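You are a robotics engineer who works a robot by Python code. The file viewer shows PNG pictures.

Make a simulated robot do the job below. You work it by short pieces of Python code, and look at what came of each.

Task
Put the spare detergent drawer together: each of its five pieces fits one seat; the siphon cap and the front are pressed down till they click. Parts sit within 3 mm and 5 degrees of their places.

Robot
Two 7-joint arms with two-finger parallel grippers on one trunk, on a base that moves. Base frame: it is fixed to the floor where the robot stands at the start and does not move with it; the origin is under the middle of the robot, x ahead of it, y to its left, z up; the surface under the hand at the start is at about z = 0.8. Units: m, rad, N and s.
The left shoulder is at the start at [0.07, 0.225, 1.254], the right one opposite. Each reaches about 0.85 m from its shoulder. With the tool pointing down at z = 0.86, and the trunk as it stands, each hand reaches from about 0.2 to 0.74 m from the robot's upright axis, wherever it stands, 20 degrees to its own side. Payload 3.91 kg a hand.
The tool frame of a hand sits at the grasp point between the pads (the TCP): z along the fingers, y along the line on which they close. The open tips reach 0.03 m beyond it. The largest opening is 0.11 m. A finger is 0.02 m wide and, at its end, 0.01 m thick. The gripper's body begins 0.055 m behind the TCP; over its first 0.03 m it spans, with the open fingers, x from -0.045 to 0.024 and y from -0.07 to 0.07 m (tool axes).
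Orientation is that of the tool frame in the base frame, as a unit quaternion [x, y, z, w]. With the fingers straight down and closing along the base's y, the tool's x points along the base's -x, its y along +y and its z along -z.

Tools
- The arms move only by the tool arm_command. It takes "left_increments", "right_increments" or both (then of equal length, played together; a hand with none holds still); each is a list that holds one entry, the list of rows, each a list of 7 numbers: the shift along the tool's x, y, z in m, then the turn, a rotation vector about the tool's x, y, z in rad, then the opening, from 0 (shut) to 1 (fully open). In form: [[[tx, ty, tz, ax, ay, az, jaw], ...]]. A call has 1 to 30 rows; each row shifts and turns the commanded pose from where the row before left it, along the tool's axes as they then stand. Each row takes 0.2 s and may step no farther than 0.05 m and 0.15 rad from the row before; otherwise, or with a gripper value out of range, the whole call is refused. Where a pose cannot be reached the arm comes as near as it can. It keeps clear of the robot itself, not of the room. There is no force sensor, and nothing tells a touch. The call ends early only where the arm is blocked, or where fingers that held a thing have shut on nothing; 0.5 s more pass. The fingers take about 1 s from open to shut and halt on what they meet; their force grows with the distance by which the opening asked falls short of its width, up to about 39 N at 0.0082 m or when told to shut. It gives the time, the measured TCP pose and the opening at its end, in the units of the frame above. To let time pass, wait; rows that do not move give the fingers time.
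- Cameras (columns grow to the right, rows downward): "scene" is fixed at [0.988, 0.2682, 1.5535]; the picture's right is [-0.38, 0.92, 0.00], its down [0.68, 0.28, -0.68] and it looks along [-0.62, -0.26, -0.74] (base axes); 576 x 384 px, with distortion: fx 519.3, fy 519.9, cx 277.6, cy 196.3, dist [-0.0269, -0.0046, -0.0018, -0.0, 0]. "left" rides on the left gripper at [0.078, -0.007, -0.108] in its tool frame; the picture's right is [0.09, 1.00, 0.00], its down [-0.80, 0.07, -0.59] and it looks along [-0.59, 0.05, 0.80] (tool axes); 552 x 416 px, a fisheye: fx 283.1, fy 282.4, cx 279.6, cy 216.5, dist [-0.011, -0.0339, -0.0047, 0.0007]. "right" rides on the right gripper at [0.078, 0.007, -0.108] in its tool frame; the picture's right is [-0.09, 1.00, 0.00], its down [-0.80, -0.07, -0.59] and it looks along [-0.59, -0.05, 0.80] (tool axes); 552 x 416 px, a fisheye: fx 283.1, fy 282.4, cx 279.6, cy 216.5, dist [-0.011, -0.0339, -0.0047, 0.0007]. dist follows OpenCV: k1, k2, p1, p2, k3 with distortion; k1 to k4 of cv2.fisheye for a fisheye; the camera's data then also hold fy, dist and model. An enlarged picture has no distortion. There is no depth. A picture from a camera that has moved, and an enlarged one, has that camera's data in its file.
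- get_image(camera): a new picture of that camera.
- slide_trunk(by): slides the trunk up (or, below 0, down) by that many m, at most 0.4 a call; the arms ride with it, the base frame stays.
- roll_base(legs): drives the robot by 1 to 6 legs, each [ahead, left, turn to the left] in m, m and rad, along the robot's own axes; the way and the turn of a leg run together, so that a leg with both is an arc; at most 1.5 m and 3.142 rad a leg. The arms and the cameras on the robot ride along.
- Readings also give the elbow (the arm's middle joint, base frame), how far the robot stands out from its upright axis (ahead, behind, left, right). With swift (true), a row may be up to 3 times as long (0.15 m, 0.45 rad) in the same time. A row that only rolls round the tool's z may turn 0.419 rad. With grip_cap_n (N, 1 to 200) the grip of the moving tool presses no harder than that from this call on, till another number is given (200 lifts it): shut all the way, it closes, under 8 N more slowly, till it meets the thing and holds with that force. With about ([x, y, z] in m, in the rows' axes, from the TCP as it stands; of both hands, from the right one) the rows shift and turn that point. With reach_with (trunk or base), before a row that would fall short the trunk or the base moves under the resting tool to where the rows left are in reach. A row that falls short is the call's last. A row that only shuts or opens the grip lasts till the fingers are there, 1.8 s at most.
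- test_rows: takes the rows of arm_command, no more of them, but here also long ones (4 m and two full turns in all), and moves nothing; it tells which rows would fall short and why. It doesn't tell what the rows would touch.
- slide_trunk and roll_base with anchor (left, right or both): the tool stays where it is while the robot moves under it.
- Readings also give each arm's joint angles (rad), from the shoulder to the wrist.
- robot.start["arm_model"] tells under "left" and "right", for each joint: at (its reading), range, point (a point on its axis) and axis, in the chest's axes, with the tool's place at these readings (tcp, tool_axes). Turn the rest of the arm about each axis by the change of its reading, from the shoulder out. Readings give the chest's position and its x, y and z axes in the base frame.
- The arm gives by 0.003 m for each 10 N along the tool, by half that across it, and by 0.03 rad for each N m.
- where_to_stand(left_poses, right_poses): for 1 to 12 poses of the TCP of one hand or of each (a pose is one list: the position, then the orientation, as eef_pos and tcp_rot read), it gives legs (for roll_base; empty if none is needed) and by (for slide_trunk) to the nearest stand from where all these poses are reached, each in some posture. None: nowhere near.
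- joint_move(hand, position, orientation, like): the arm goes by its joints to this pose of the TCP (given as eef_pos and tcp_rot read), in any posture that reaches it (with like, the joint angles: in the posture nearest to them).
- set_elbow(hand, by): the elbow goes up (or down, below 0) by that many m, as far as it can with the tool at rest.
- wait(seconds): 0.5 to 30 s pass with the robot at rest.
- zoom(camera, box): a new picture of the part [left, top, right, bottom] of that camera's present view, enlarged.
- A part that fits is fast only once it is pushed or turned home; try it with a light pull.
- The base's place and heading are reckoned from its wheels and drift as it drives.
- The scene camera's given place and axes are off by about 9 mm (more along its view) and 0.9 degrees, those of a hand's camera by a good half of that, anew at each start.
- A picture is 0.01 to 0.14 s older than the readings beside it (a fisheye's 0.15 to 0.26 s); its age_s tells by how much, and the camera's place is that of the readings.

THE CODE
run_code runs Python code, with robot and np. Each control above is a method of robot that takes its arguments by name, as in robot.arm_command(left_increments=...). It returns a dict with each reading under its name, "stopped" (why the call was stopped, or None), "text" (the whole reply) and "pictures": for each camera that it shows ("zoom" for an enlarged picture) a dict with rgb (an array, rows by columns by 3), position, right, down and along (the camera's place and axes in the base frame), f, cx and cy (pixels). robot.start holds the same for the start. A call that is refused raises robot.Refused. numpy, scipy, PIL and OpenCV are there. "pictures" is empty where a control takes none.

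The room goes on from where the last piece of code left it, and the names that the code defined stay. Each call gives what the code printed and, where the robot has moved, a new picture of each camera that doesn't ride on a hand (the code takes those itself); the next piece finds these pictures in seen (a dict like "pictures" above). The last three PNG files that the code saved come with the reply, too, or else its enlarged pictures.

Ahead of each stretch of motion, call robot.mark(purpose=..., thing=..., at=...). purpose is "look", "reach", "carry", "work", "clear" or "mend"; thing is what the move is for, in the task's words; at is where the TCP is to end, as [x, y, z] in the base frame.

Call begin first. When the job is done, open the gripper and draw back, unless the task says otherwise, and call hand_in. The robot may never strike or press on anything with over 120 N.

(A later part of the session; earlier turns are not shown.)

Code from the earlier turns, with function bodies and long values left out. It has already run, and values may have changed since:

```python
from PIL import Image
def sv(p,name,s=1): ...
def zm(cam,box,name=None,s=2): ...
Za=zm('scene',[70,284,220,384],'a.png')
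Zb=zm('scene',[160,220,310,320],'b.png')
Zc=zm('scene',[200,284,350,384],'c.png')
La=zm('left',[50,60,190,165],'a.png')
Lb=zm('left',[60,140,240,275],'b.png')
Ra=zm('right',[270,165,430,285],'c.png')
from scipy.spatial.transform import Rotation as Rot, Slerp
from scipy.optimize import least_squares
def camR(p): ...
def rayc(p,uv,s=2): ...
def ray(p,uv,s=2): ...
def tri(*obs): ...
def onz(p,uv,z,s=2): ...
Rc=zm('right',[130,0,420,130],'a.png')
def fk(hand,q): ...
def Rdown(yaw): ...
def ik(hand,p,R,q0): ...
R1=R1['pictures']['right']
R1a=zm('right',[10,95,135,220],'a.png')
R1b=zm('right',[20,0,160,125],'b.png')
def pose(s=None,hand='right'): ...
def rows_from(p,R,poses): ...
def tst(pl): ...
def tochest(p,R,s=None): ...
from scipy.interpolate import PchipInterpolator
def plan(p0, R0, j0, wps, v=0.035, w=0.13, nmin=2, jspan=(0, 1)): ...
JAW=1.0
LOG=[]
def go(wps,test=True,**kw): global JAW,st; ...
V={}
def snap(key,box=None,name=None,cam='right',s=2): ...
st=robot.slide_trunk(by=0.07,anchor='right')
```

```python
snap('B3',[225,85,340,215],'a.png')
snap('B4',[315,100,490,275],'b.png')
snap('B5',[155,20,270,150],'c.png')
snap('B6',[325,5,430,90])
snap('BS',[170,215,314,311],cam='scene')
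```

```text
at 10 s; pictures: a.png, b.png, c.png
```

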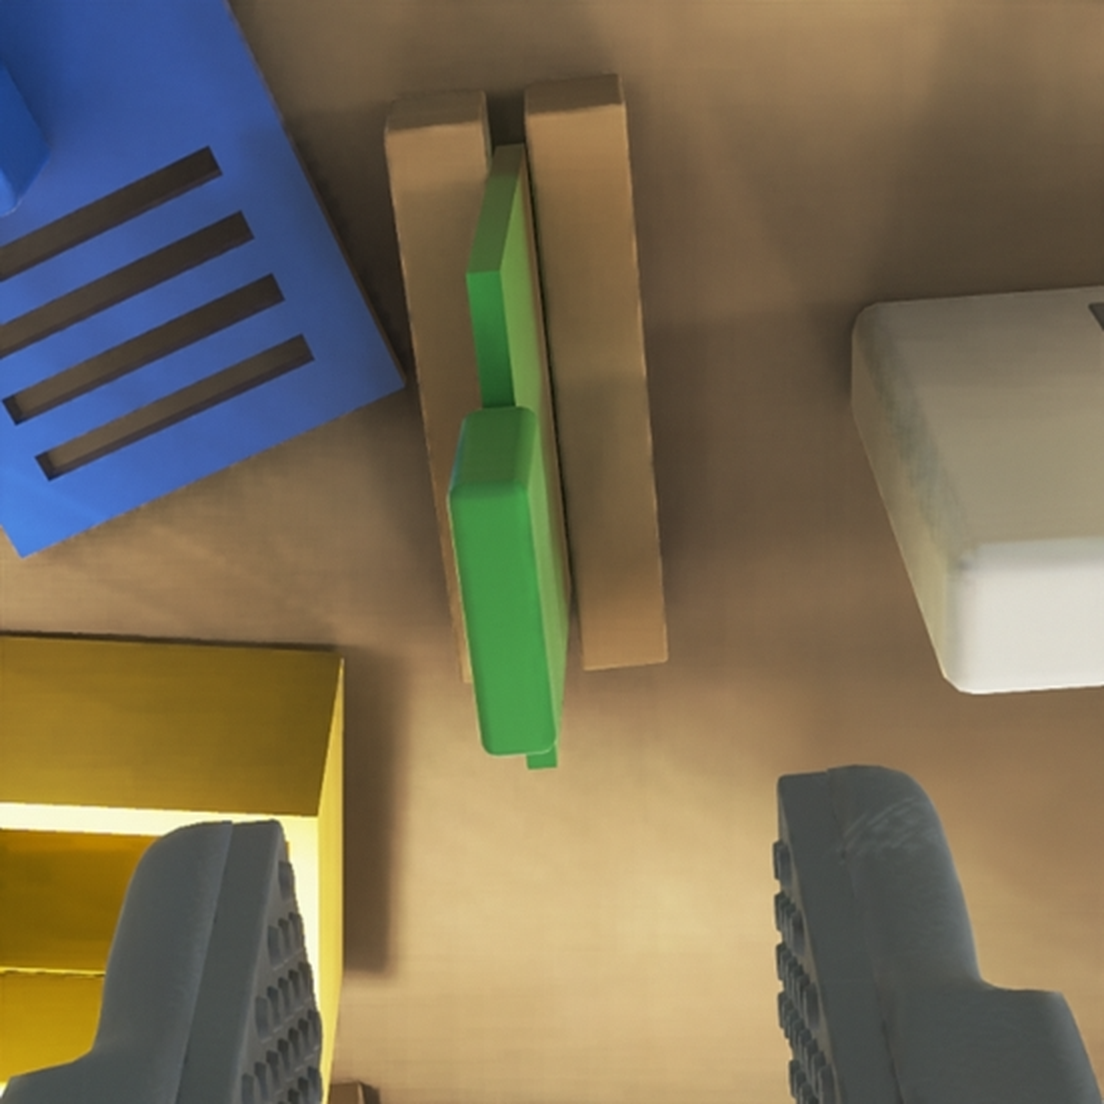

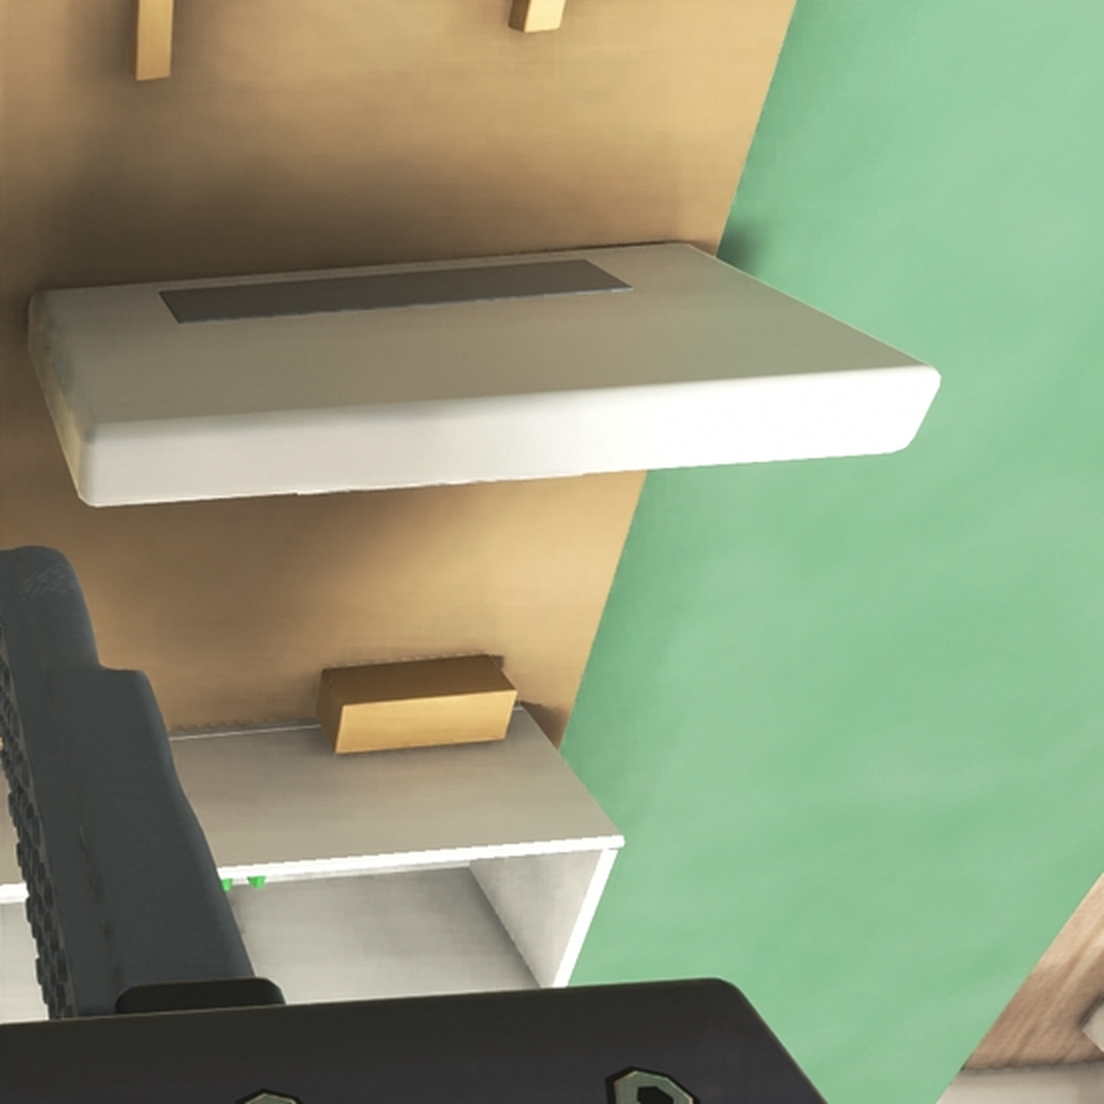

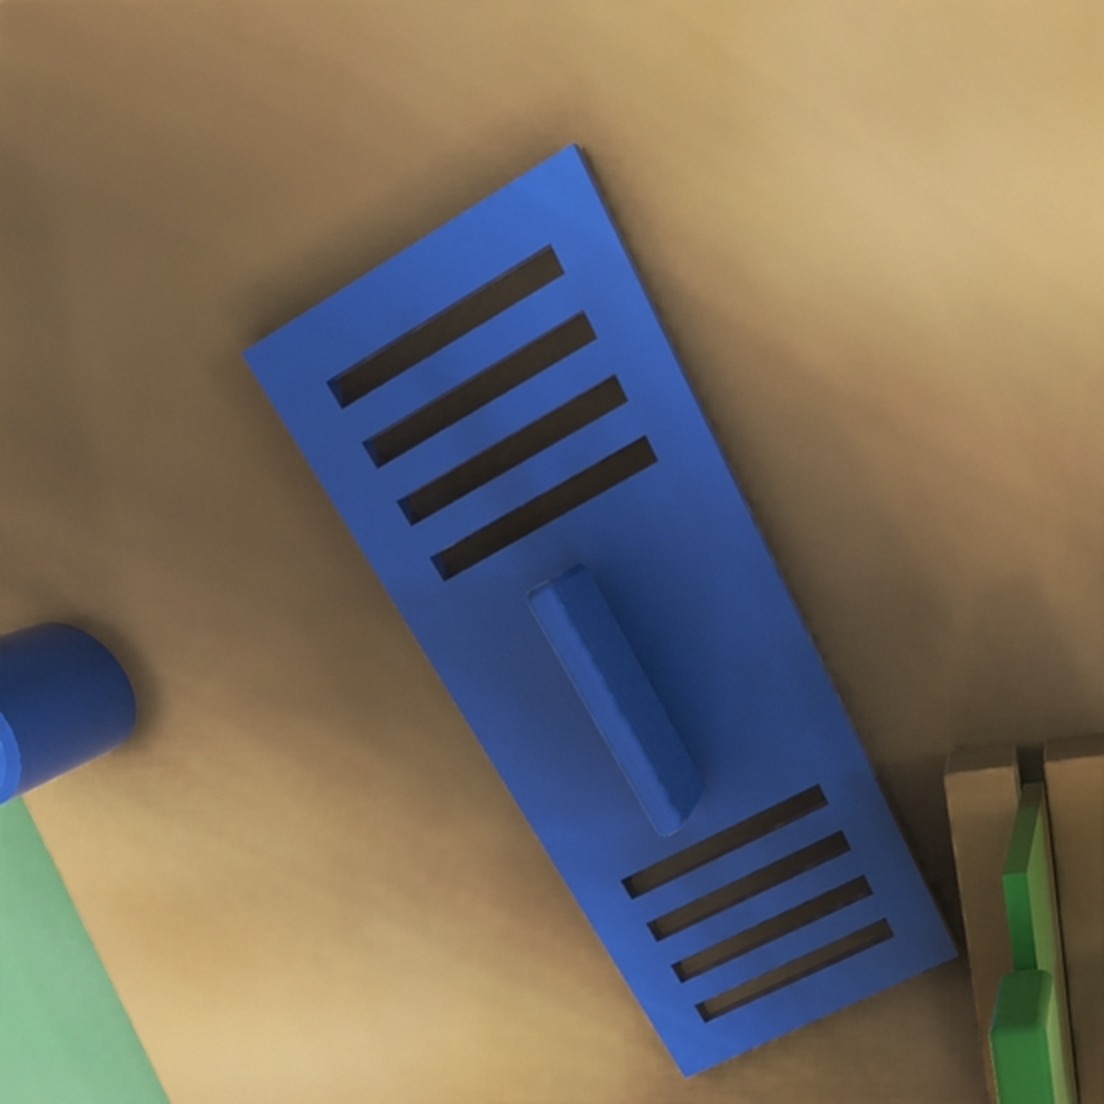

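```python
def pair(a,b,name):
    Image.fromarray(np.hstack([V[a]['rgb'],V[b]['rgb']]).astype(np.uint8)).save(name)
pair('FL','FR','a.png');pair('SL','SR','b.png');pair('A4','B6','c.png')
```

```text
at 10 s; pictures: a.png, b.png, c.png
```

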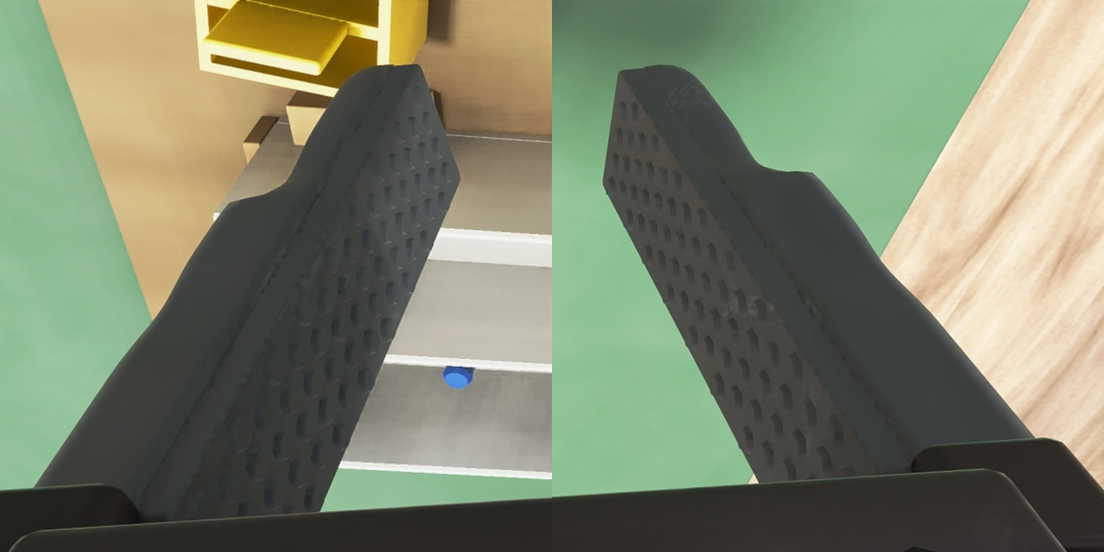

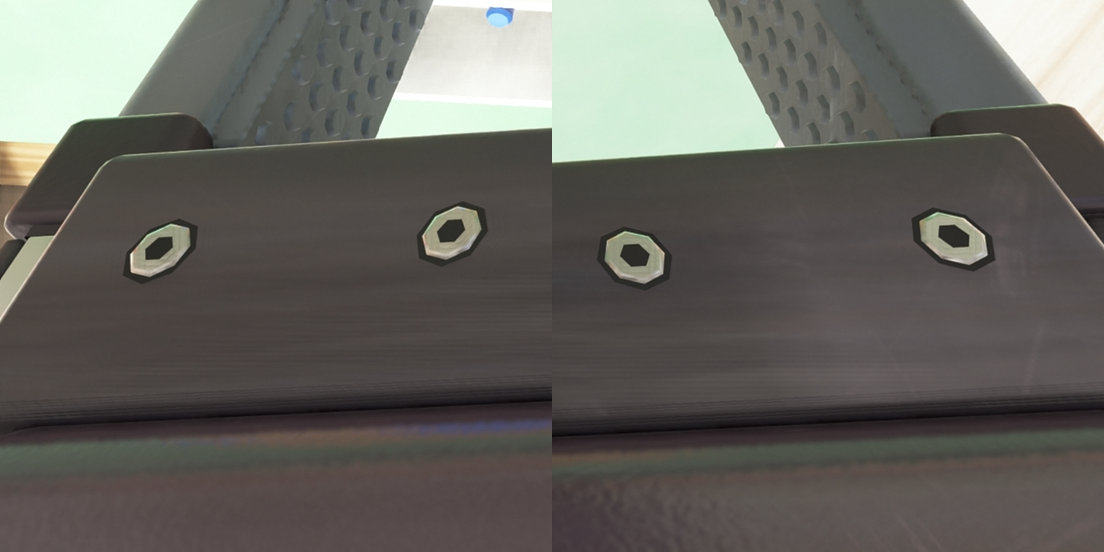

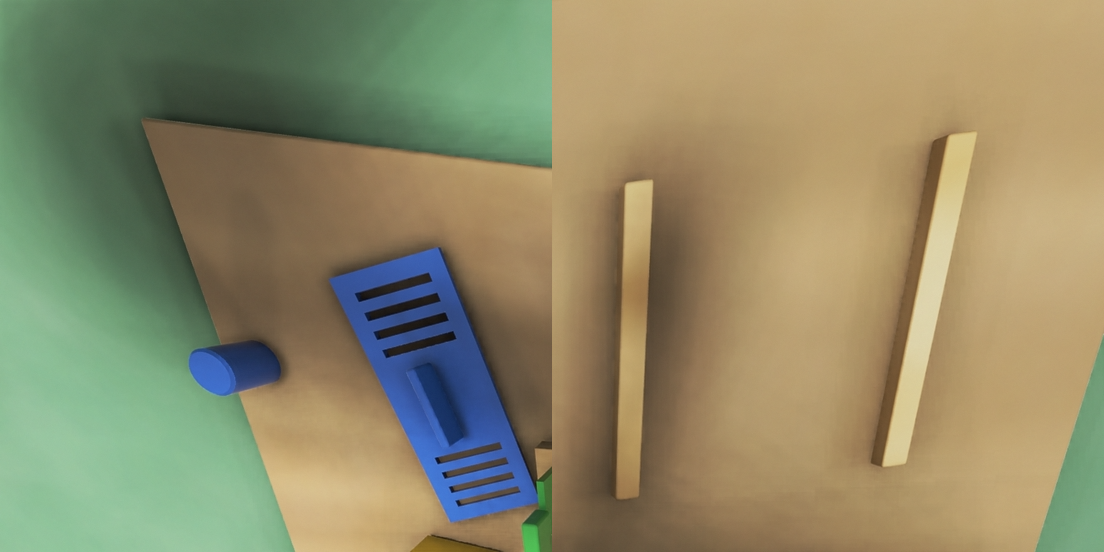

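```python
for k,p in dict(Za=Za,Zb=Zb,Zc=Zc).items(): p['cam']='scene';V[k]=p
for k,p in dict(La=La,Lb=Lb).items(): p['cam']='left0';V[k]=p
for k,p in dict(Ra=Ra,Rc=Rc).items(): p['cam']='right0';V[k]=p
ms=[];ts=[]
for k in ('R1','A','B'):
    p,R=pose(V[k]['st']);ms.append(R.T@camR(V[k]));ts.append(R.T@(V[k]['position']-p))
print(np.array(ts),[Rot.from_matrix(m).as_euler('xyz',degrees=True) for m in ms])
Rm=Rot.from_matrix(ms).mean().as_matrix();tm=np.mean(ts,0)
OBS=[]
def ob(k,s=2,**pts):
    for n,uv in pts.items(): OBS.append((k,n,rayc(V[k],uv,s),s))
ob('Za',dNR=(603,131),dFR=(127,513),post=(459,648),cupB=(790,28),cupC=(918,195),cupD=(1112,72))
ob('Zb',cupA=(292,402),cupB=(99,518),cupC=(228,688),cupD=(423,564),cap=(369,73),g1=(616,164),g2=(808,240),g4=(387,515),v3=(523,604),v4=(534,613),v1=(697,451),v2=(708,460))
ob('Zc',r11=(837,2),r12=(855,15),r13=(649,183),r14=(668,198),r21=(1080,187),r22=(1099,203),r23=(893,381),r24=(915,398))
ob('Lb',dNR=(221,586),dFR=(238,792),cupA=(261,367),cupB=(241,472),cupC=(399,541),cupD=(427,445),g4=(381,312),dNL=(909,790))
ob('La',g1=(586,595),g2=(741,615),g4=(683,890),b1=(377,358),cap=(382,657))
ob('Ra',dNR=(399,641),cupA=(567,346),cupB=(463,488),cupC=(631,549),g4=(597,244),post=(469,828))
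ob('Rc',b1=(745,685),g1=(818,805),g2=(912,800))
ob('R1b',g1=(327,316),g2=(501,396),g4=(469,718),cupA=(314,696),cupC=(467,906),cupD=(476,811),dNR=(294,902))
ob('R1a',dNR=(244,744),dFR=(279,909),dNL=(724,987),b2=(909,651),post=(421,917),g1=(269,260))
ob('A1',dNL=(1029,566),post=(169,728),cupD=(73,108),k1=(783,389),k2=(972,400),k3=(961,453),k4=(780,442))
ob('A2',cupA=(258,728),cupB=(279,1015),cupD=(636,811),g4=(455,574),s1=(398,346),s2=(627,291),s3=(636,314),s4=(408,370),s5=(471,497),s6=(692,447),s7=(700,468),s8=(481,519),v1=(758,429),v2=(783,431),v3=(794,803),v4=(817,805))
ob('A3',r11=(297,226),r12=(332,227),r13=(283,598),r14=(313,600),r21=(673,268),r22=(707,270),r23=(615,630),r24=(643,632),b2=(991,86),f1=(300,787),f2=(295,818),f3=(671,833),f4=(682,864))
ob('A4',1,b1=(142,120),g1=(330,277),g2=(438,248),g4=(451,521),cap=(210,372))
ob('B1',cupA=(367,491),cupB=(409,767),cupD=(742,508),g4=(507,303),s1=(434,82),s4=(446,104),s5=(517,222),s8=(528,241),s6=(729,126),s7=(738,146))
ob('B3',v1=(467,274),v2=(499,272),v3=(528,769),v4=(557,767),g4=(22,558),cupD=(318,816))
ob('B4',dNL=(622,835),f1=(160,292),f2=(180,323),f3=(586,260),f4=(633,289),k1=(343,705),k2=(517,690),k3=(505,739),k4=(335,753),r13=(137,80),r14=(169,77),r23=(525,31),r24=(559,28))
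ob('B5',g1=(243,353),g2=(574,144),g4=(686,1077),s1=(621,880),s2=(819,784),s3=(828,804),s4=(632,899),s5=(695,1006),s6=(885,918),s7=(893,936),s8=(705,1023))
ob('B6',1,r11=(73,183),r12=(100,180),r13=(65,499),r14=(87,497),r21=(395,136),r22=(424,132),r23=(331,466),r24=(354,464))
ob('B2',b1=(629,598),cap=(735,857))
GOB=[(rayc(V['FL'],(418,65),1),'tip',1,-1,.1098),(rayc(V['FL'],(460,180),1),'tip',-1,-1,.1098),(rayc(V['FR'],(68,71),1),'tip',1,1,.1098),(rayc(V['FR'],(51,183),1),'tip',-1,1,.1098),
(rayc(V['B3'],(278,821)),'tip',1,-1,.0335),(rayc(V['B3'],(779,776)),'tip',1,1,.0335),
(rayc(V['SL'],(160,249),1),'scr',0,-1,0),(rayc(V['SL'],(452,231),1),'scr',1,-1,0),(rayc(V['SR'],(83,255),1),'scr',1,1,0),(rayc(V['SR'],(401,236),1),'scr',0,1,0)]
SAMEZ=[['dNR','dFR','dNL','dFL'],['cupA','cupB','cupC','cupD'],['g1','g2','g3','g4']+['s%d'%i for i in range(1,9)],['r11','r12','r13','r14','r21','r22','r23','r24'],['b1','b2','b3','b4'],['k1','k2','k3','k4'],['f1','f3'],['f2','f4']]
def stn(k):
    p=V[k]; return p['cam'] if p['cam']!='right' else 'r%.1f'%p['st']['t']
rv=lambda v:Rot.from_rotvec(v).as_matrix()
def toolnom(p):
    R=camR(p)@Rm.T; return np.array(p['position'])-R@tm,R
CAL={'m':np.zeros(6),'s':{},'g':np.array([0.007,0.03,0.,0.024,-0.065,0.05,0.027]),'P':{}}
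def campose(k,m=None,d=None):
    p=V[k];m=CAL['m'] if m is None else m;d=CAL['s'].get(stn(k),np.zeros(6)) if d is None else d
    if p['cam']!='right': return np.array(p['position'])+d[:3],rv(d[3:])@camR(p)
    t,R=toolnom(p);t=t+d[:3];R=rv(d[3:])@R
    return t+R@(tm+m[:3]),R@rv(m[3:])@Rm
def ray2(k,uv,s=2):
    o,R=campose(k);return o,R@rayc(V[k],uv,s)
def trirays(rs):
    A=np.zeros((3,3));b=np.zeros(3)
    for o,d in rs:
        M=np.eye(3)-np.outer(d,d);A+=M;b+=M@o
    return np.linalg.solve(A,b)
def BA(sp=0.0004,sr=0.0012,verbose=True):
    cnt={}
    for k,n,d,s in OBS: cnt.setdefault(n,set()).add(stn(k))
    names=[n for n in cnt if len(cnt[n])>1];O=[o for o in OBS if o[1] in names]
    S={}
    for o in O: S.setdefault(stn(o[0]),o[0])
    sn=list(S);P0=[]
    for n in names: P0.append(trirays([(campose(k)[0],campose(k)[1]@d) for k,m,d,s in O if m==n]))
    si=np.array([sn.index(stn(o[0])) for o in O]);pi=np.array([names.index(o[1]) for o in O]);D=np.array([o[2] for o in O]);D2=D[:,:2]/D[:,2:]
    W=np.array([V[o[0]]['f']/0.7 for o in O])
    sig=np.array([[sp]*3+[sr]*3 if s[:2] not in('sc','le','ri') else [0.01]*3+[0.015]*3 for s in sn])
    zs=[[names.index(n) for n in g if n in names] for g in SAMEZ]
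    def un(x): return x[:6],x[6:13],x[13:13+6*len(sn)].reshape(-1,6),x[13+6*len(sn):].reshape(-1,3)
    def f(x):
        m,g,ds,P=un(x)
        cs=[campose(S[s],m,d) for s,d in zip(sn,ds)];Cp=np.array([c[0] for c in cs]);CR=np.array([c[1] for c in cs])
        Xc=np.einsum('nji,nj->ni',CR[si],P[pi]-Cp[si]);r=[((Xc[:,:2]/Xc[:,2:]-D2)*W[:,None]).ravel()]
        Rc_=rv(m[3:])@Rm;tc=tm+m[:3]
        for d,kind,a,b,op in GOB:
            X=np.array([a*g[0],b*(op/2+g[2]),g[1]]) if kind=='tip' else np.array([g[3],b*g[5+a],g[4]])
            c=Rc_.T@(X-tc);r.append((c[:2]/c[2]-d[:2]/d[2])*(500 if kind=='tip' else 800))
        r+= [m[:3]/0.004,m[3:]/0.008,(ds/sig).ravel(),[(g[1]-0.03)/0.002,g[2]/0.0007,(g[3]-0.024)/0.002]]
        for z in zs:
            if len(z)>1: r.append((P[z,2]-P[z,2].mean())/0.0001)
        return np.concatenate(r)
    x0=np.r_[CAL['m'],CAL['g'],np.array([CAL['s'].get(s,np.zeros(6)) for s in sn]).ravel(),np.ravel(P0)]
    res=least_squares(f,x0,loss='soft_l1',f_scale=1.5,x_scale=0.001,max_nfev=40)
    m,g,ds,P=un(res.x);CAL.update(m=m,g=g,s=dict(zip(sn,ds)),P=dict(zip(names,P)))
    sd=np.sqrt(np.diag(np.linalg.inv(res.jac.T@res.jac)))
    e=res.fun[:2*len(O)].reshape(-1,2)*0.7
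    print('rms px',np.sqrt((e**2).mean()).round(2),'mount mm',m[:3]*1000,'+-',sd[:3]*1000,'deg',np.degrees(m[3:]),'+-',np.degrees(sd[3:6]),'g',g)
    print('grip res',res.fun[2*len(O):2*len(O)+2*len(GOB)].round(1))
    print('bad',[(o[0],o[1],x.round(1).tolist()) for o,x in zip(O,e) if np.linalg.norm(x)>1.8])
    if verbose:
        for s,d in zip(sn,ds): print(s,(d[:3]*1000).round(2),np.degrees(d[3:]).round(2))
BA()
for n,p in CAL['P'].items(): print(n,p)
```

```text
[[ 0.0782  0.0078 -0.1077]
 [ 0.0782  0.0069 -0.1081]
 [ 0.079   0.0085 -0.1094]] [array([-36.4726,  -0.0128,  95.0468]), array([-36.4685,  -0.0608,  95.1268]), array([-36.4624,  -0.1189,  94.9793])]
rms px 0.41 mount mm [ 4.2246 -0.8958  2.7031] +- [0.6523 0.2996 2.0141] deg [-0.1435 -0.4516  0.552 ] +- [0.072  0.1383 0.0984] g [ 0.0096  0.029   0.0009  0.0225 -0.0646  0.0461  0.0253]
grip res [ 0.4 -0.1 -0.  -0.5 -0.2 -0.2  0.3  0.6  0.3  0.   0.2  0.2  0.2 -0.2 -0.3  0.2 -0.3  0.   0.2 -0.1]
bad [('A4', 'g1', [-1.0, 1.6])]
scene [-16.1   -3.12 -17.24] [0.4  0.4  1.26]
left0 [-4.68 -4.01  1.99] [-0.13  0.2   0.56]
right0 [ 2.   -0.97 -1.86] [ 0.16 -0.25  0.09]
r3.8 [ 0.08 -0.22  0.15] [-0.06 -0.05  0.01]
r7.8 [-0.21  0.44  0.62] [ 0.06  0.01 -0.02]
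r9.9 [ 0.15 -0.14 -1.47] [-0.02  0.   -0.  ]
dNR [ 0.6756 -0.0691  0.8651]
dFR [ 0.778  -0.1038  0.8651]
post [ 0.7691 -0.0424  0.8458]
cupB [ 0.6354 -0.053   0.8559]
cupC [ 0.6582 -0.0097  0.8559]
cupD [0.6182 0.0118 0.8559]
cupA [ 0.5953 -0.0314  0.8559]
cap [ 0.5063 -0.0639  0.8462]
g1 [ 0.4877 -0.0129  0.8182]
g2 [0.4891 0.0359 0.8182]
g4 [ 0.5913 -0.0155  0.8182]
v3 [0.6206 0.0352 0.8603]
v4 [0.6216 0.038  0.8603]
v1 [0.5745 0.0509 0.8599]
v2 [0.5755 0.0536 0.8598]
r11 [0.5222 0.1294 0.8212]
r12 [0.524  0.1346 0.8213]
r13 [0.5783 0.1104 0.8212]
r14 [0.5802 0.1156 0.8212]
r21 [0.5434 0.1911 0.8212]
r22 [0.5453 0.1965 0.8212]
r23 [0.5994 0.1723 0.8212]
r24 [0.6013 0.1775 0.8212]
dNL [0.7509 0.1563 0.8651]
b1 [ 0.4289 -0.0533  0.813 ]
b2 [0.5316 0.2474 0.813 ]
k1 [0.7206 0.1141 0.8308]
k2 [0.7331 0.1516 0.8308]
k3 [0.7464 0.1472 0.8308]
k4 [0.7339 0.1101 0.8307]
s1 [ 0.561  -0.0072  0.8182]
s2 [0.562  0.0264 0.8182]
s3 [0.5649 0.0262 0.8182]
s4 [ 0.5641 -0.0074  0.8182]
s5 [ 0.5819 -0.0077  0.8182]
s6 [0.5828 0.0258 0.8182]
s7 [0.5858 0.0257 0.8182]
s8 [ 0.5849 -0.0078  0.8182]
f1 [0.614  0.1033 0.8237]
f2 [0.6142 0.1032 0.8414]
f3 [0.6423 0.1773 0.8237]
f4 [0.6421 0.1769 0.8414]
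at 10 s; pictures: none, as the robot has not moved
```

```python
tm=np.array([0.078,0.0068,-0.108]);Rm=Rot.from_euler('xyz',[-36.47,0,95],degrees=True).as_matrix()
_tn={}
def toolnom(p):
    key=id(p)
    if key not in _tn:
        R=camR(p)@Rm.T;t=np.array(p['position'])-R@tm
        t2,R2=pose(p['st'])
        _tn[key]=((t+t2)/2,Rot.from_matrix([R,R2]).mean([0.65,0.35]).as_matrix(),p)
    return _tn[key][:2]
for k in ('R1','R1a','A','A1','B','B1','B3','B6'):
    p=V[k];R=camR(p)@Rm.T;print(k,np.array(p['position'])-R@tm,p['st']['right_eef_pos'],Rot.from_matrix(R@Rdown(0).T).as_euler('ZYX',degrees=True))
BA(sp=0.0005)
def T(*a):
    rs=[ray2(*x) for x in a];X=trirays(rs);return X,np.array([1000*np.linalg.norm(np.cross(X-o,d)) for o,d in rs]).round(2)
def Z(k,uv,z,s=2):
    o,d=ray2(k,uv,s);return o+d*(z-o[2])/d[2]
print('tab',T(('A2',(742,682)),('R1b',(486,775)),('Zb',(608,472)),('B3',(505,625))))
P=CAL['P'];print(np.mean([P['v%d'%i] for i in (1,2,3,4)],0))
print('plate bottom',T(('B3',(524,145)),('A2',(858,338))))
def tool(k):
    t,R=toolnom(V[k]);d=CAL['s'].get(stn(k),np.zeros(6));return t+d[:3],rv(d[3:])@R
print(tool('B')[0],Rot.from_matrix(tool('B')[1]@Rdown(0).T).as_euler('ZYX',degrees=True))
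```

```text
R1 [0.605  0.3816 1.087 ] [0.6055, 0.3809, 1.0873] [23.1347  0.1107  0.01  ]
R1a [0.605  0.3816 1.087 ] [0.6055, 0.3809, 1.0873] [23.1347  0.1107  0.01  ]
A [0.6024 0.1295 1.0187] [0.6026, 0.1297, 1.0186] [-8.0366  0.1373  0.16  ]
A1 [0.6024 0.1295 1.0187] [0.6026, 0.1297, 1.0186] [-8.0366  0.1373  0.16  ]
B [0.6015 0.0459 0.9528] [0.602, 0.0442, 0.9515] [-19.6764  -0.2275  -0.1916]
B1 [0.6015 0.0459 0.9528] [0.602, 0.0442, 0.9515] [-19.6764  -0.2275  -0.1916]
B3 [0.6015 0.0459 0.9528] [0.602, 0.0442, 0.9515] [-19.6764  -0.2275  -0.1916]
B6 [0.6015 0.0459 0.9528] [0.602, 0.0442, 0.9515] [-19.6764  -0.2275  -0.1916]
rms px 0.4 mount mm [ 4.774  -0.1477  2.5402] +- [0.6526 0.2928 2.0129] deg [-0.1123 -0.5288  0.5572] +- [0.0701 0.138  0.0997] g [ 0.0096  0.0289  0.0008  0.023  -0.0648  0.0457  0.0251]
grip res [ 0.2 -0.2 -0.1 -0.6 -0.2 -0.1  0.3  0.7  0.4 -0.   0.1  0.2  0.1 -0.2 -0.2  0.2 -0.2  0.   0.1 -0.1]
bad [('R1b', 'cupD', [1.2, 1.3]), ('A4', 'g1', [-0.9, 1.7])]
scene [-15.72  -2.37 -16.14] [0.37 0.36 1.25]
left0 [-4.93 -3.5   2.07] [-0.15  0.16  0.56]
right0 [ 1.44 -1.02 -1.84] [ 0.15 -0.33  0.08]
r3.8 [ 0.16 -0.11  0.17] [-0.03 -0.05  0.02]
r7.8 [-0.19  0.01  0.58] [ 0.04  0.01 -0.04]
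r9.9 [ 0.06  0.11 -0.99] [-0.02  0.01  0.02]
tab (array([0.5978, 0.0437, 0.8793]), array([0.18, 0.13, 0.31, 0.19]))
[0.5983 0.0445 0.8598]
plate bottom (array([0.5739, 0.0568, 0.8266]), array([0.26, 0.26]))
[0.6018 0.0452 0.9512] [-19.6626  -0.2275  -0.1728]
at 10 s; pictures: none, as the robot has not moved
```

```python
YAW=-18.7
nv=np.array([np.cos(np.radians(YAW)),np.sin(np.radians(YAW)),0]);lv=np.array([-nv[1],nv[0],0]);zv=np.array([0,0,1.]);B_=np.array([nv,lv,zv])
nl=lambda p:B_@np.array(p);xy=lambda q:B_.T@np.array(q,float)
a=T(('B3',(487,121)),('A2',(828,318)));b=T(('B3',(525,113)),('A2',(860,322)));print(nl(a[0]),a[1],nl(b[0]),b[1])
c=nl(np.mean([P['v%d'%i] for i in (1,2,3,4)],0));print(c)
slot_l=(nl(a[0])[1]+nl(b[0])[1])/2
assert abs(slot_l-c[1])<0.004
CUR=tool('B')
def pose_now(): return CUR
def go(wps,test=True,extra=None,**kw):
    global st,JAW,CUR
    ex={k:kw.pop(k) for k in list(kw) if k in('grip_cap_n',)}
    p,R=CUR
    rows=plan(p,R,JAW,wps,**kw)+(extra or [])
    assert len(rows)<=30,len(rows)
    if test:
        t=robot.test_rows(right_increments=[rows])['text']
        if 'every row' not in t: print(t);raise RuntimeError('reach')
    st=robot.arm_command(right_increments=[rows],**ex);JAW=rows[-1][6]
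    CUR=(np.array(wps[-1][0],float),wps[-1][1])
    p,R=pose()
    print('rows',len(rows),'stop',st['stopped'],'nl',nl(p),'err mm',(nl(p-CUR[0])*1000).round(1),'rot err deg',np.degrees(nl(Rot.from_matrix(R@CUR[1].T).as_rotvec())).round(2),'open',st['right_opening'],'q',st['right_joint angles'],'chest',st['chest position'])
    LOG.append((wps[-1],st))
def grip(j,**kw):
    global st,JAW
    st=robot.arm_command(right_increments=[[[0,0,0,0,0,0,j]]],**kw);JAW=j
    p,R=pose();print('grip',st['stopped'],st['right_opening'],nl(p),'err mm',(nl(p-CUR[0])*1000).round(1),'rot err deg',np.degrees(nl(Rot.from_matrix(R@CUR[1].T).as_rotvec())).round(2))
def mark(purpose,thing,at): robot.mark(purpose=purpose,thing=thing,at=[round(float(x),4) for x in at])
gp=xy([c[0],slot_l,0.890])
mark('reach','green divider',gp)
go([(gp+[0,0,0.03],Rdown(YAW),0.2),(gp,Rdown(YAW),0.2)],v=0.02)
snap('C',None,'a.png');snap('C1',[225,100,340,240],'b.png');snap('C2',[130,60,270,240],'c.png');snap('C3',[330,90,520,280])
```

```text
[0.5225 0.2345 0.8286] [0.08 0.08] [0.5227 0.2383 0.8272] [0.16 0.16]
[0.5524 0.234  0.8598]
rows 5 stop None nl [0.5522 0.2355 0.8897] err mm [-0.3 -1.  -0.3] rot err deg [-0.23 -0.04 -0.06] open 0.0215 q [1.735, 1.573, -2.334, 1.894, -0.997, -0.183, 2.573] chest [0.1402, 0.3303, 1.3233]
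at 11 s; pictures: scene, a.png, b.png, c.png
```

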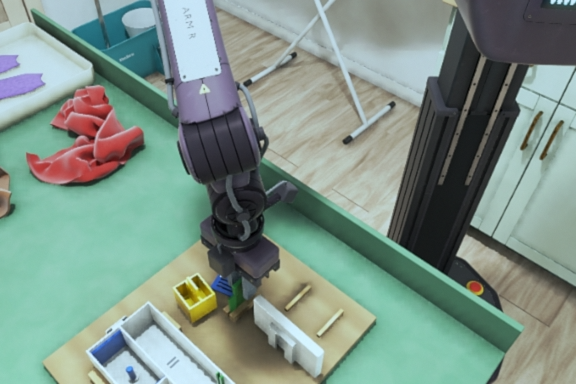

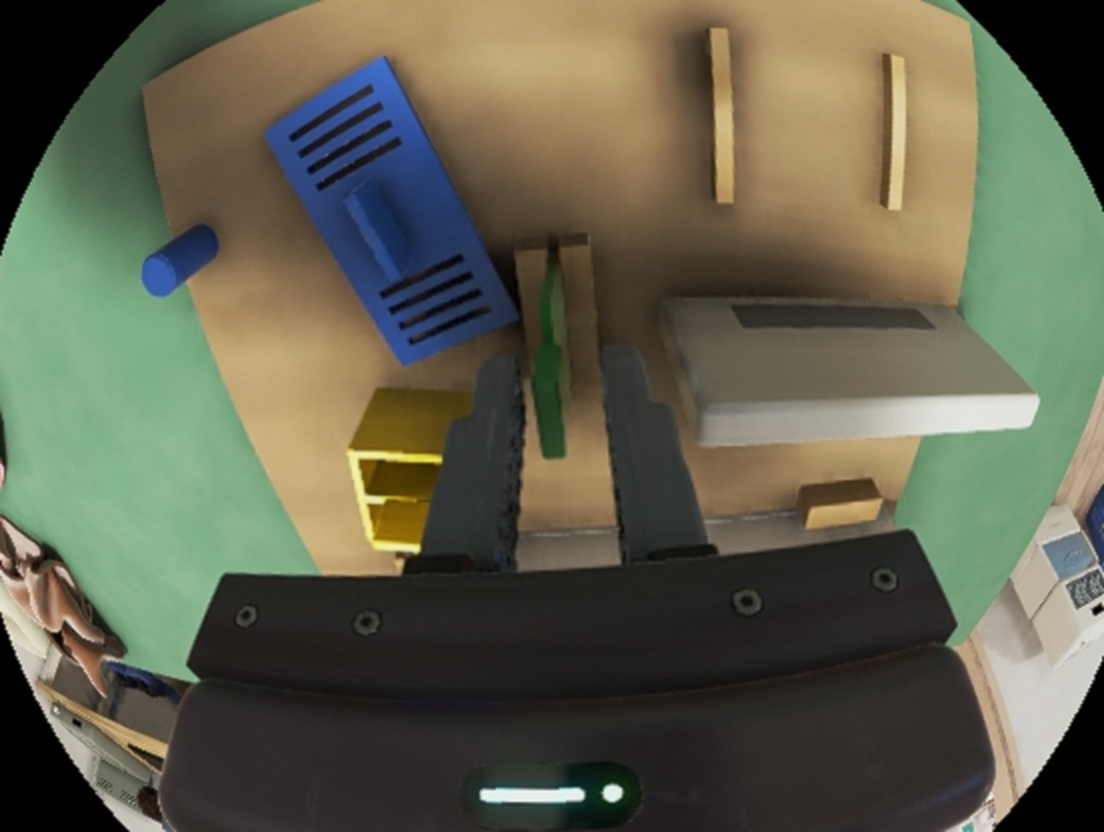

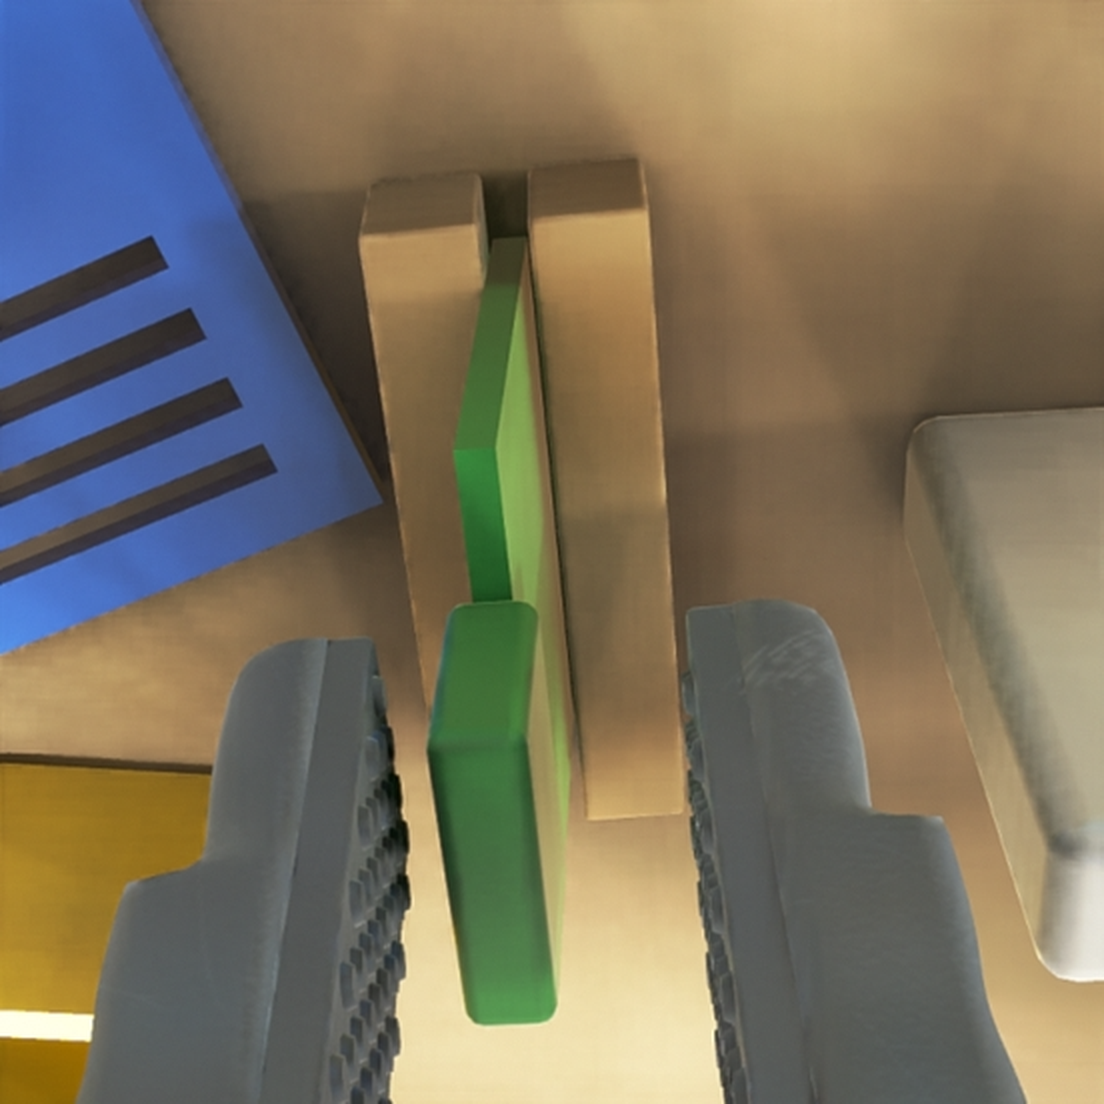

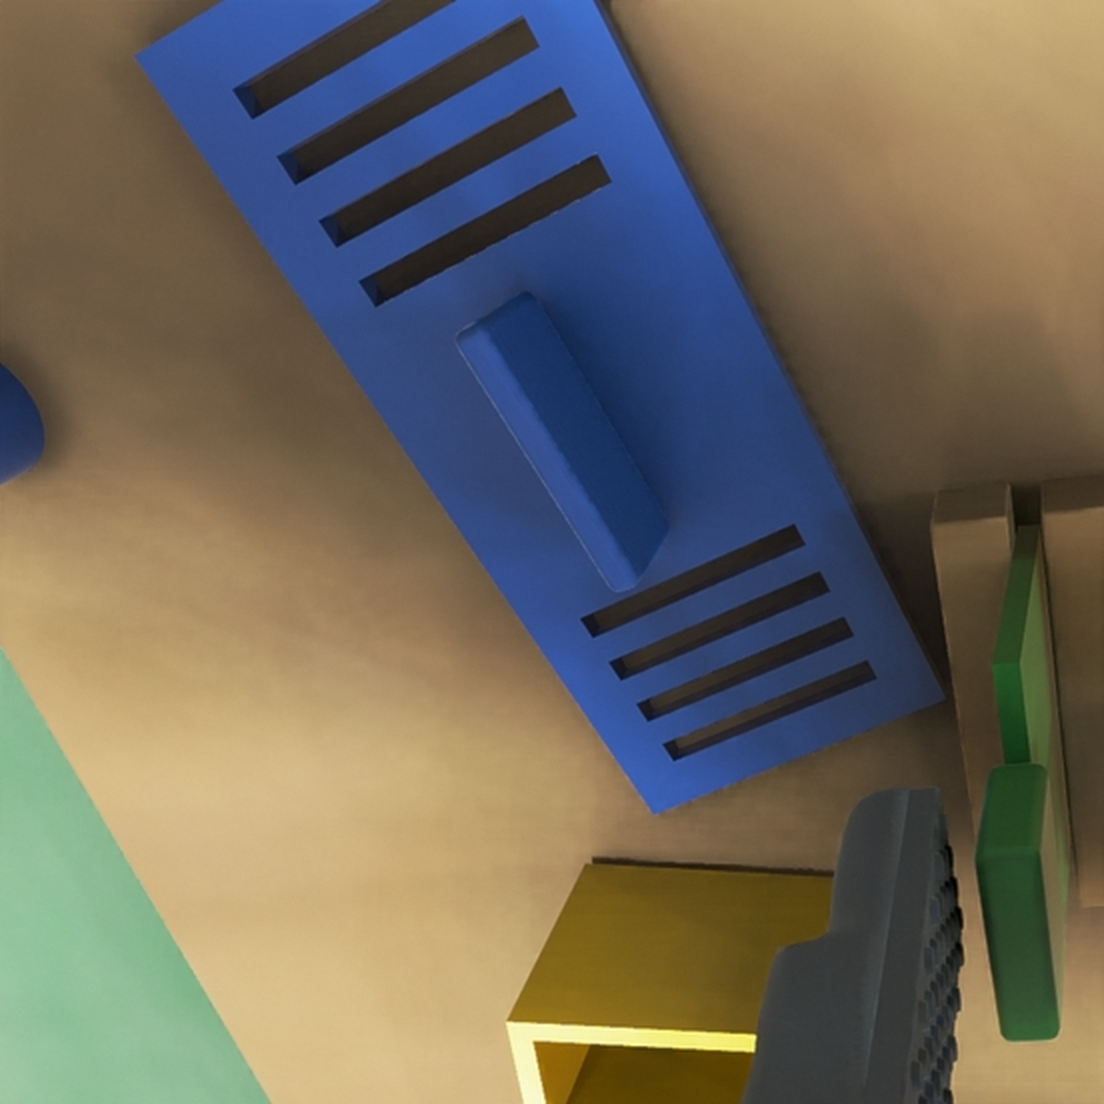

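```python
ob('C1',v1=(455,450),v2=(496,450),s2=(152,235),s3=(168,268),s6=(264,443),s7=(277,472))
ob('C2',g1=(135,56),g4=(654,814),s1=(581,618),s2=(795,524),s3=(805,544),s4=(592,638),s5=(663,744),s6=(867,661),s7=(876,678),s8=(673,761),cupA=(507,1021))
snap('C4',[340,5,470,115]);snap('C5',[55,30,150,160])
mark('reach','green divider',gp)
grip(0.0,grip_cap_n=25)
snap('D1',[225,100,340,240],'a.png');sv(V['C3'],'b.png',2);pair('C4','C5','c.png')
```

```text
grip None 0.006 [0.5521 0.236  0.8899] err mm [-0.3 -0.5 -0.1] rot err deg [0.11 0.02 0.06]
at 13 s; pictures: scene, a.png, b.png, c.png
```

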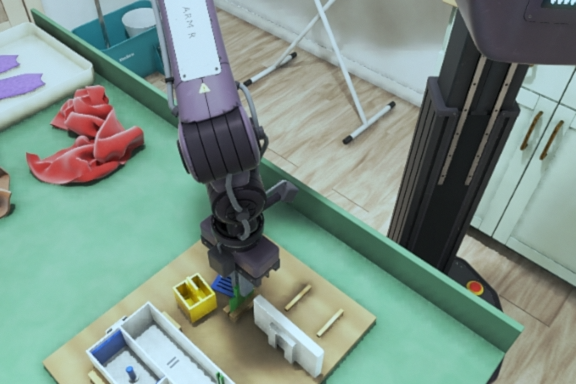

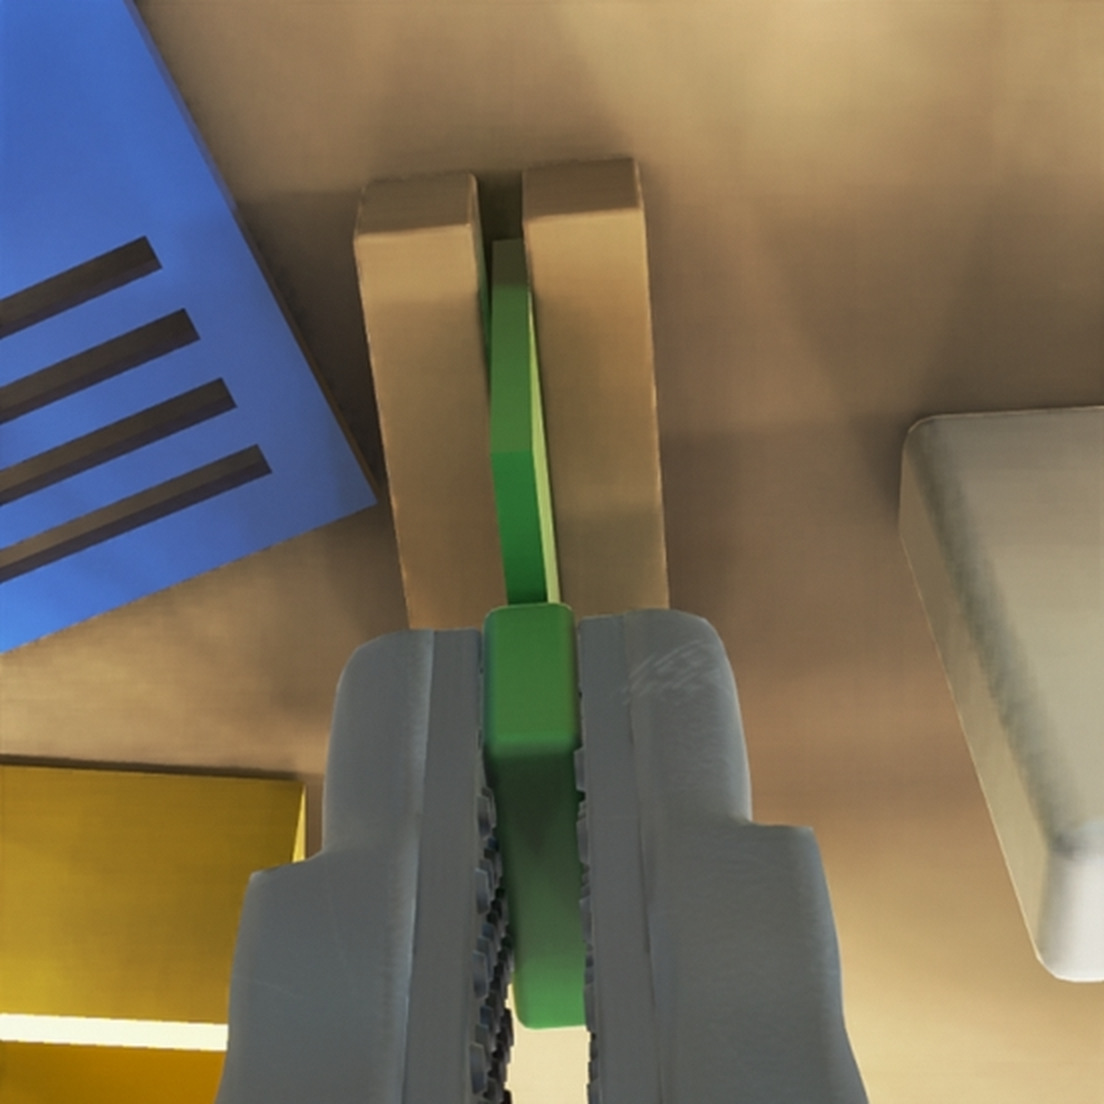

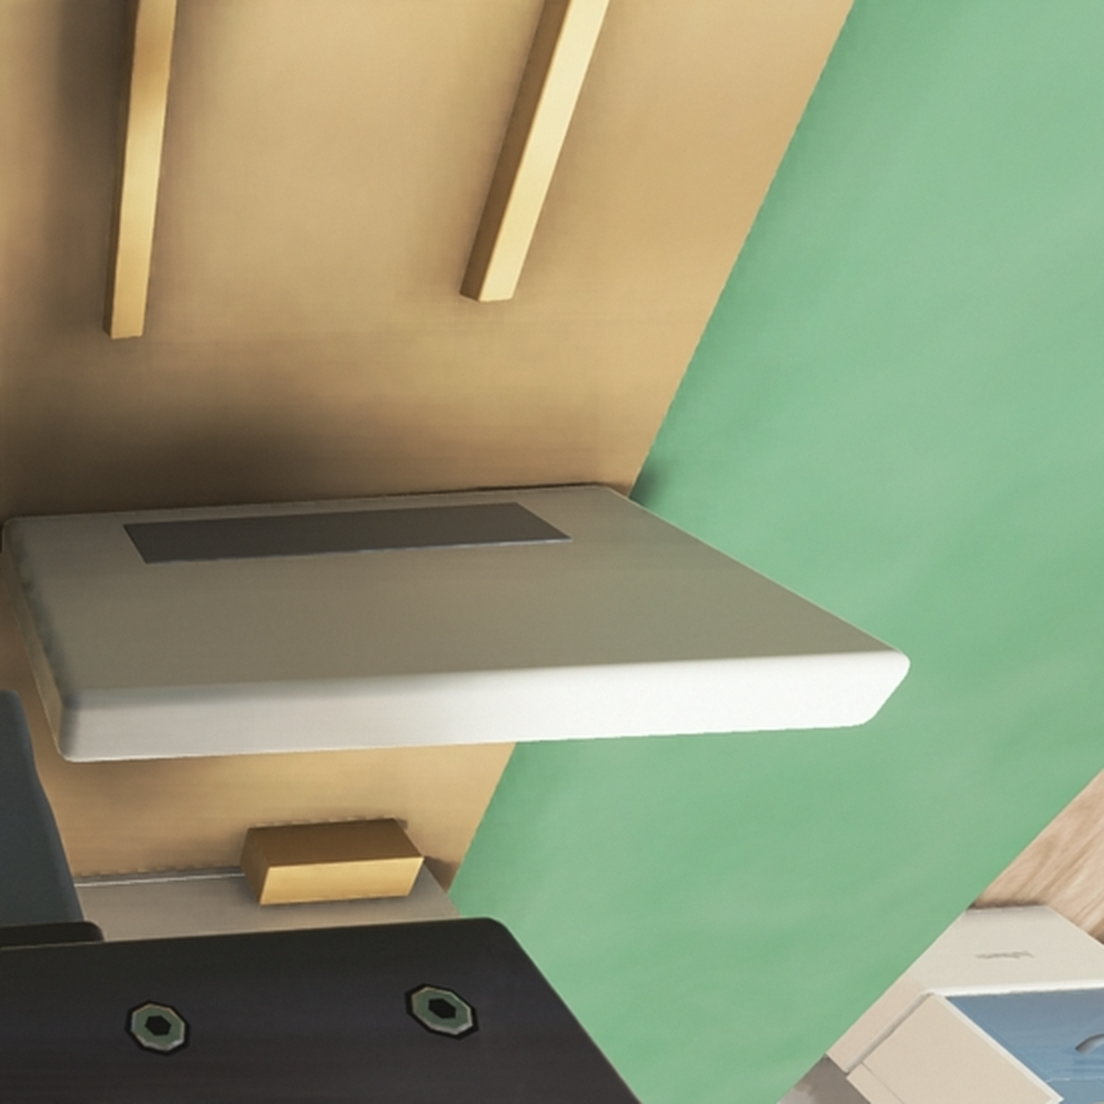

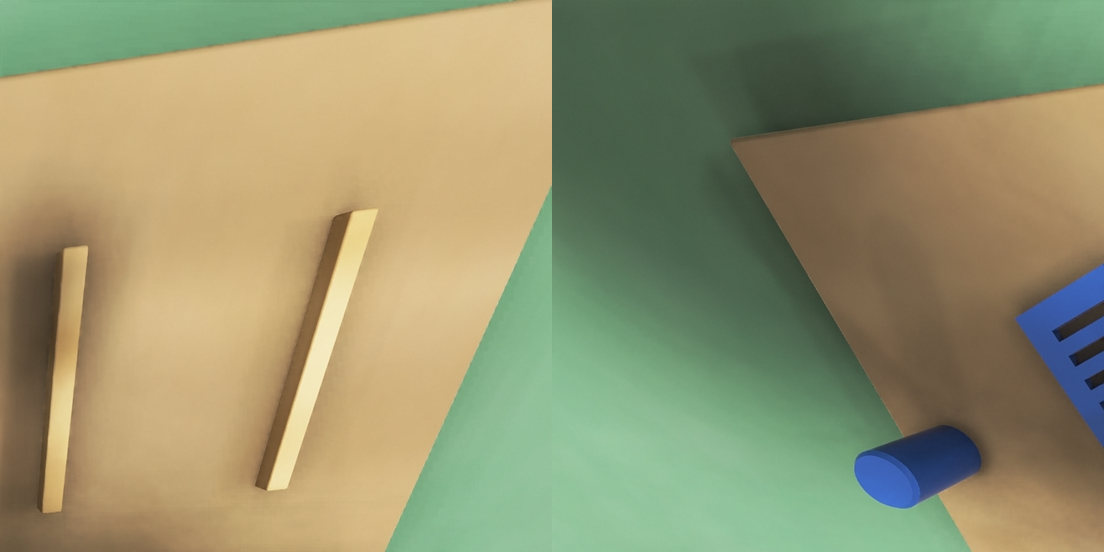

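```python
ob('C3',f1=(124,525),f2=(146,563),f3=(517,503),f4=(571,539),k1=(268,868),k2=(424,858),k3=(408,895),k4=(260,905))
ob('C4',1,r11=(64,249),r12=(88,246),r13=(43,513),r14=(61,512),r21=(353,212),r22=(378,209),r23=(267,490),r24=(287,488))
ob('C5',1,b1=(180,146),g1=(464,320),cap=(333,480))
GOB+=[(rayc(V['C1'],(373,638)),'tip',1,-1,.0218),(rayc(V['C1'],(688,608)),'tip',1,1,.0218)]
BA(sp=0.0005)
P=CAL['P']
for n in ('dNR','dFR','dNL','post','v1','v2','v3','v4','cap','f1','f3','b1','b2'): print(n,nl(P[n]))
for a in [(('A1',(614,557)),('Zc',(136,681))),(('A1',(651,559)),('Zc',(164,709))),(('A1',(604,714)),('Ra',(845,856)),('R1a',(583,975))),(('A1',(637,716)),('Ra',(870,857)),('R1a',(593,981)))]:
    X,e=T(*a);print(nl(X),e)
print(nl(tool('C1')[0]),nl(CUR[0]))
```

```text
rms px 0.41 mount mm [ 4.9446 -0.1234  3.0822] +- [0.5416 0.2818 2.0189] deg [-0.0935 -0.726   0.5631] +- [0.0681 0.1299 0.1003] g [ 0.0096  0.0288  0.0007  0.0231 -0.0645  0.0457  0.0251]
grip res [ 0.1 -0.4 -0.1 -0.6 -0.  -0.3  0.4  0.6  0.7 -0.2 -0.2  0.1  0.1 -0.3 -0.2  0.1 -0.2  0.1  0.1  0.  -0.2  0.   0.1  0.6]
bad [('R1b', 'cupD', [1.4, 1.4]), ('A4', 'g1', [-1.1, 1.9])]
scene [-14.15  -1.96 -13.4 ] [0.36 0.19 1.27]
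left0 [-5.3  -3.3   1.22] [-0.15  0.04  0.55]
right0 [ 0.59 -2.57 -2.73] [ 0.03 -0.49  0.1 ]
r3.8 [0.19 0.13 0.26] [-0.03 -0.03  0.03]
r7.8 [-0.   -0.25 -0.03] [ 0.05  0.   -0.04]
r9.9 [ 0.58 -0.54 -1.92] [0.01 0.03 0.  ]
r11.4 [-1.03  0.88  0.69] [-0.07 -0.01  0.01]
dNR [0.6647 0.1501 0.863 ]
dFR [0.7737 0.1499 0.863 ]
dNL [0.6639 0.3896 0.863 ]
post [0.7456 0.2058 0.8439]
v1 [0.5295 0.232  0.857 ]
v2 [0.5296 0.2349 0.8572]
v3 [0.5786 0.2319 0.8577]
v4 [0.5787 0.2349 0.8578]
cap [0.5016 0.1004 0.8431]
f1 [0.5505 0.2949 0.8206]
f3 [0.5537 0.3746 0.8206]
b1 [0.4247 0.0853 0.8093]
b2 [0.4253 0.4057 0.8093]
[0.6699 0.3065 0.8614] [0.25 0.25]
[0.67   0.3139 0.8612] [0.18 0.18]
[0.7157 0.3067 0.8591] [1.01 0.15 1.09]
[0.7147 0.3137 0.86  ] [1.03 0.77 0.28]
[0.5507 0.2362 0.8911] [0.5524 0.2364 0.89  ]
at 13 s; pictures: none, as the robot has not moved
```

```python
CUR=(tool('C1')[0]+xy([0,0.0005,0]),CUR[1])
RD=Rdown(YAW);c0=nl(CUR[0])
tg=xy([0.6912,0.310,0.953])
mark('carry','green divider',tg)
go([(xy([c0[0],c0[1],0.925]),RD,0),(xy([0.575,0.243,0.963]),RD,0),(xy([0.65,0.29,0.968]),RD,0),(tg,RD,0)],v=0.028)
snap('E',None,'a.png');snap('E1',[220,85,340,205],'b.png');snap('E2',[280,110,470,280],'c.png');snap('E3',[70,130,250,290]);snap('E4',[40,0,200,130]);snap('E5',[200,0,440,120])
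```

```text
rows 9 stop None nl [0.6919 0.3102 0.9525] err mm [ 0.7  0.2 -0.5] rot err deg [-0.02  0.11  0.06] open 0.006 q [1.688, 1.187, -2.098, 1.391, -1.162, 0.115, 2.522] chest [0.1416, 0.33, 1.3234]
at 15 s; pictures: scene, a.png, b.png, c.png
```

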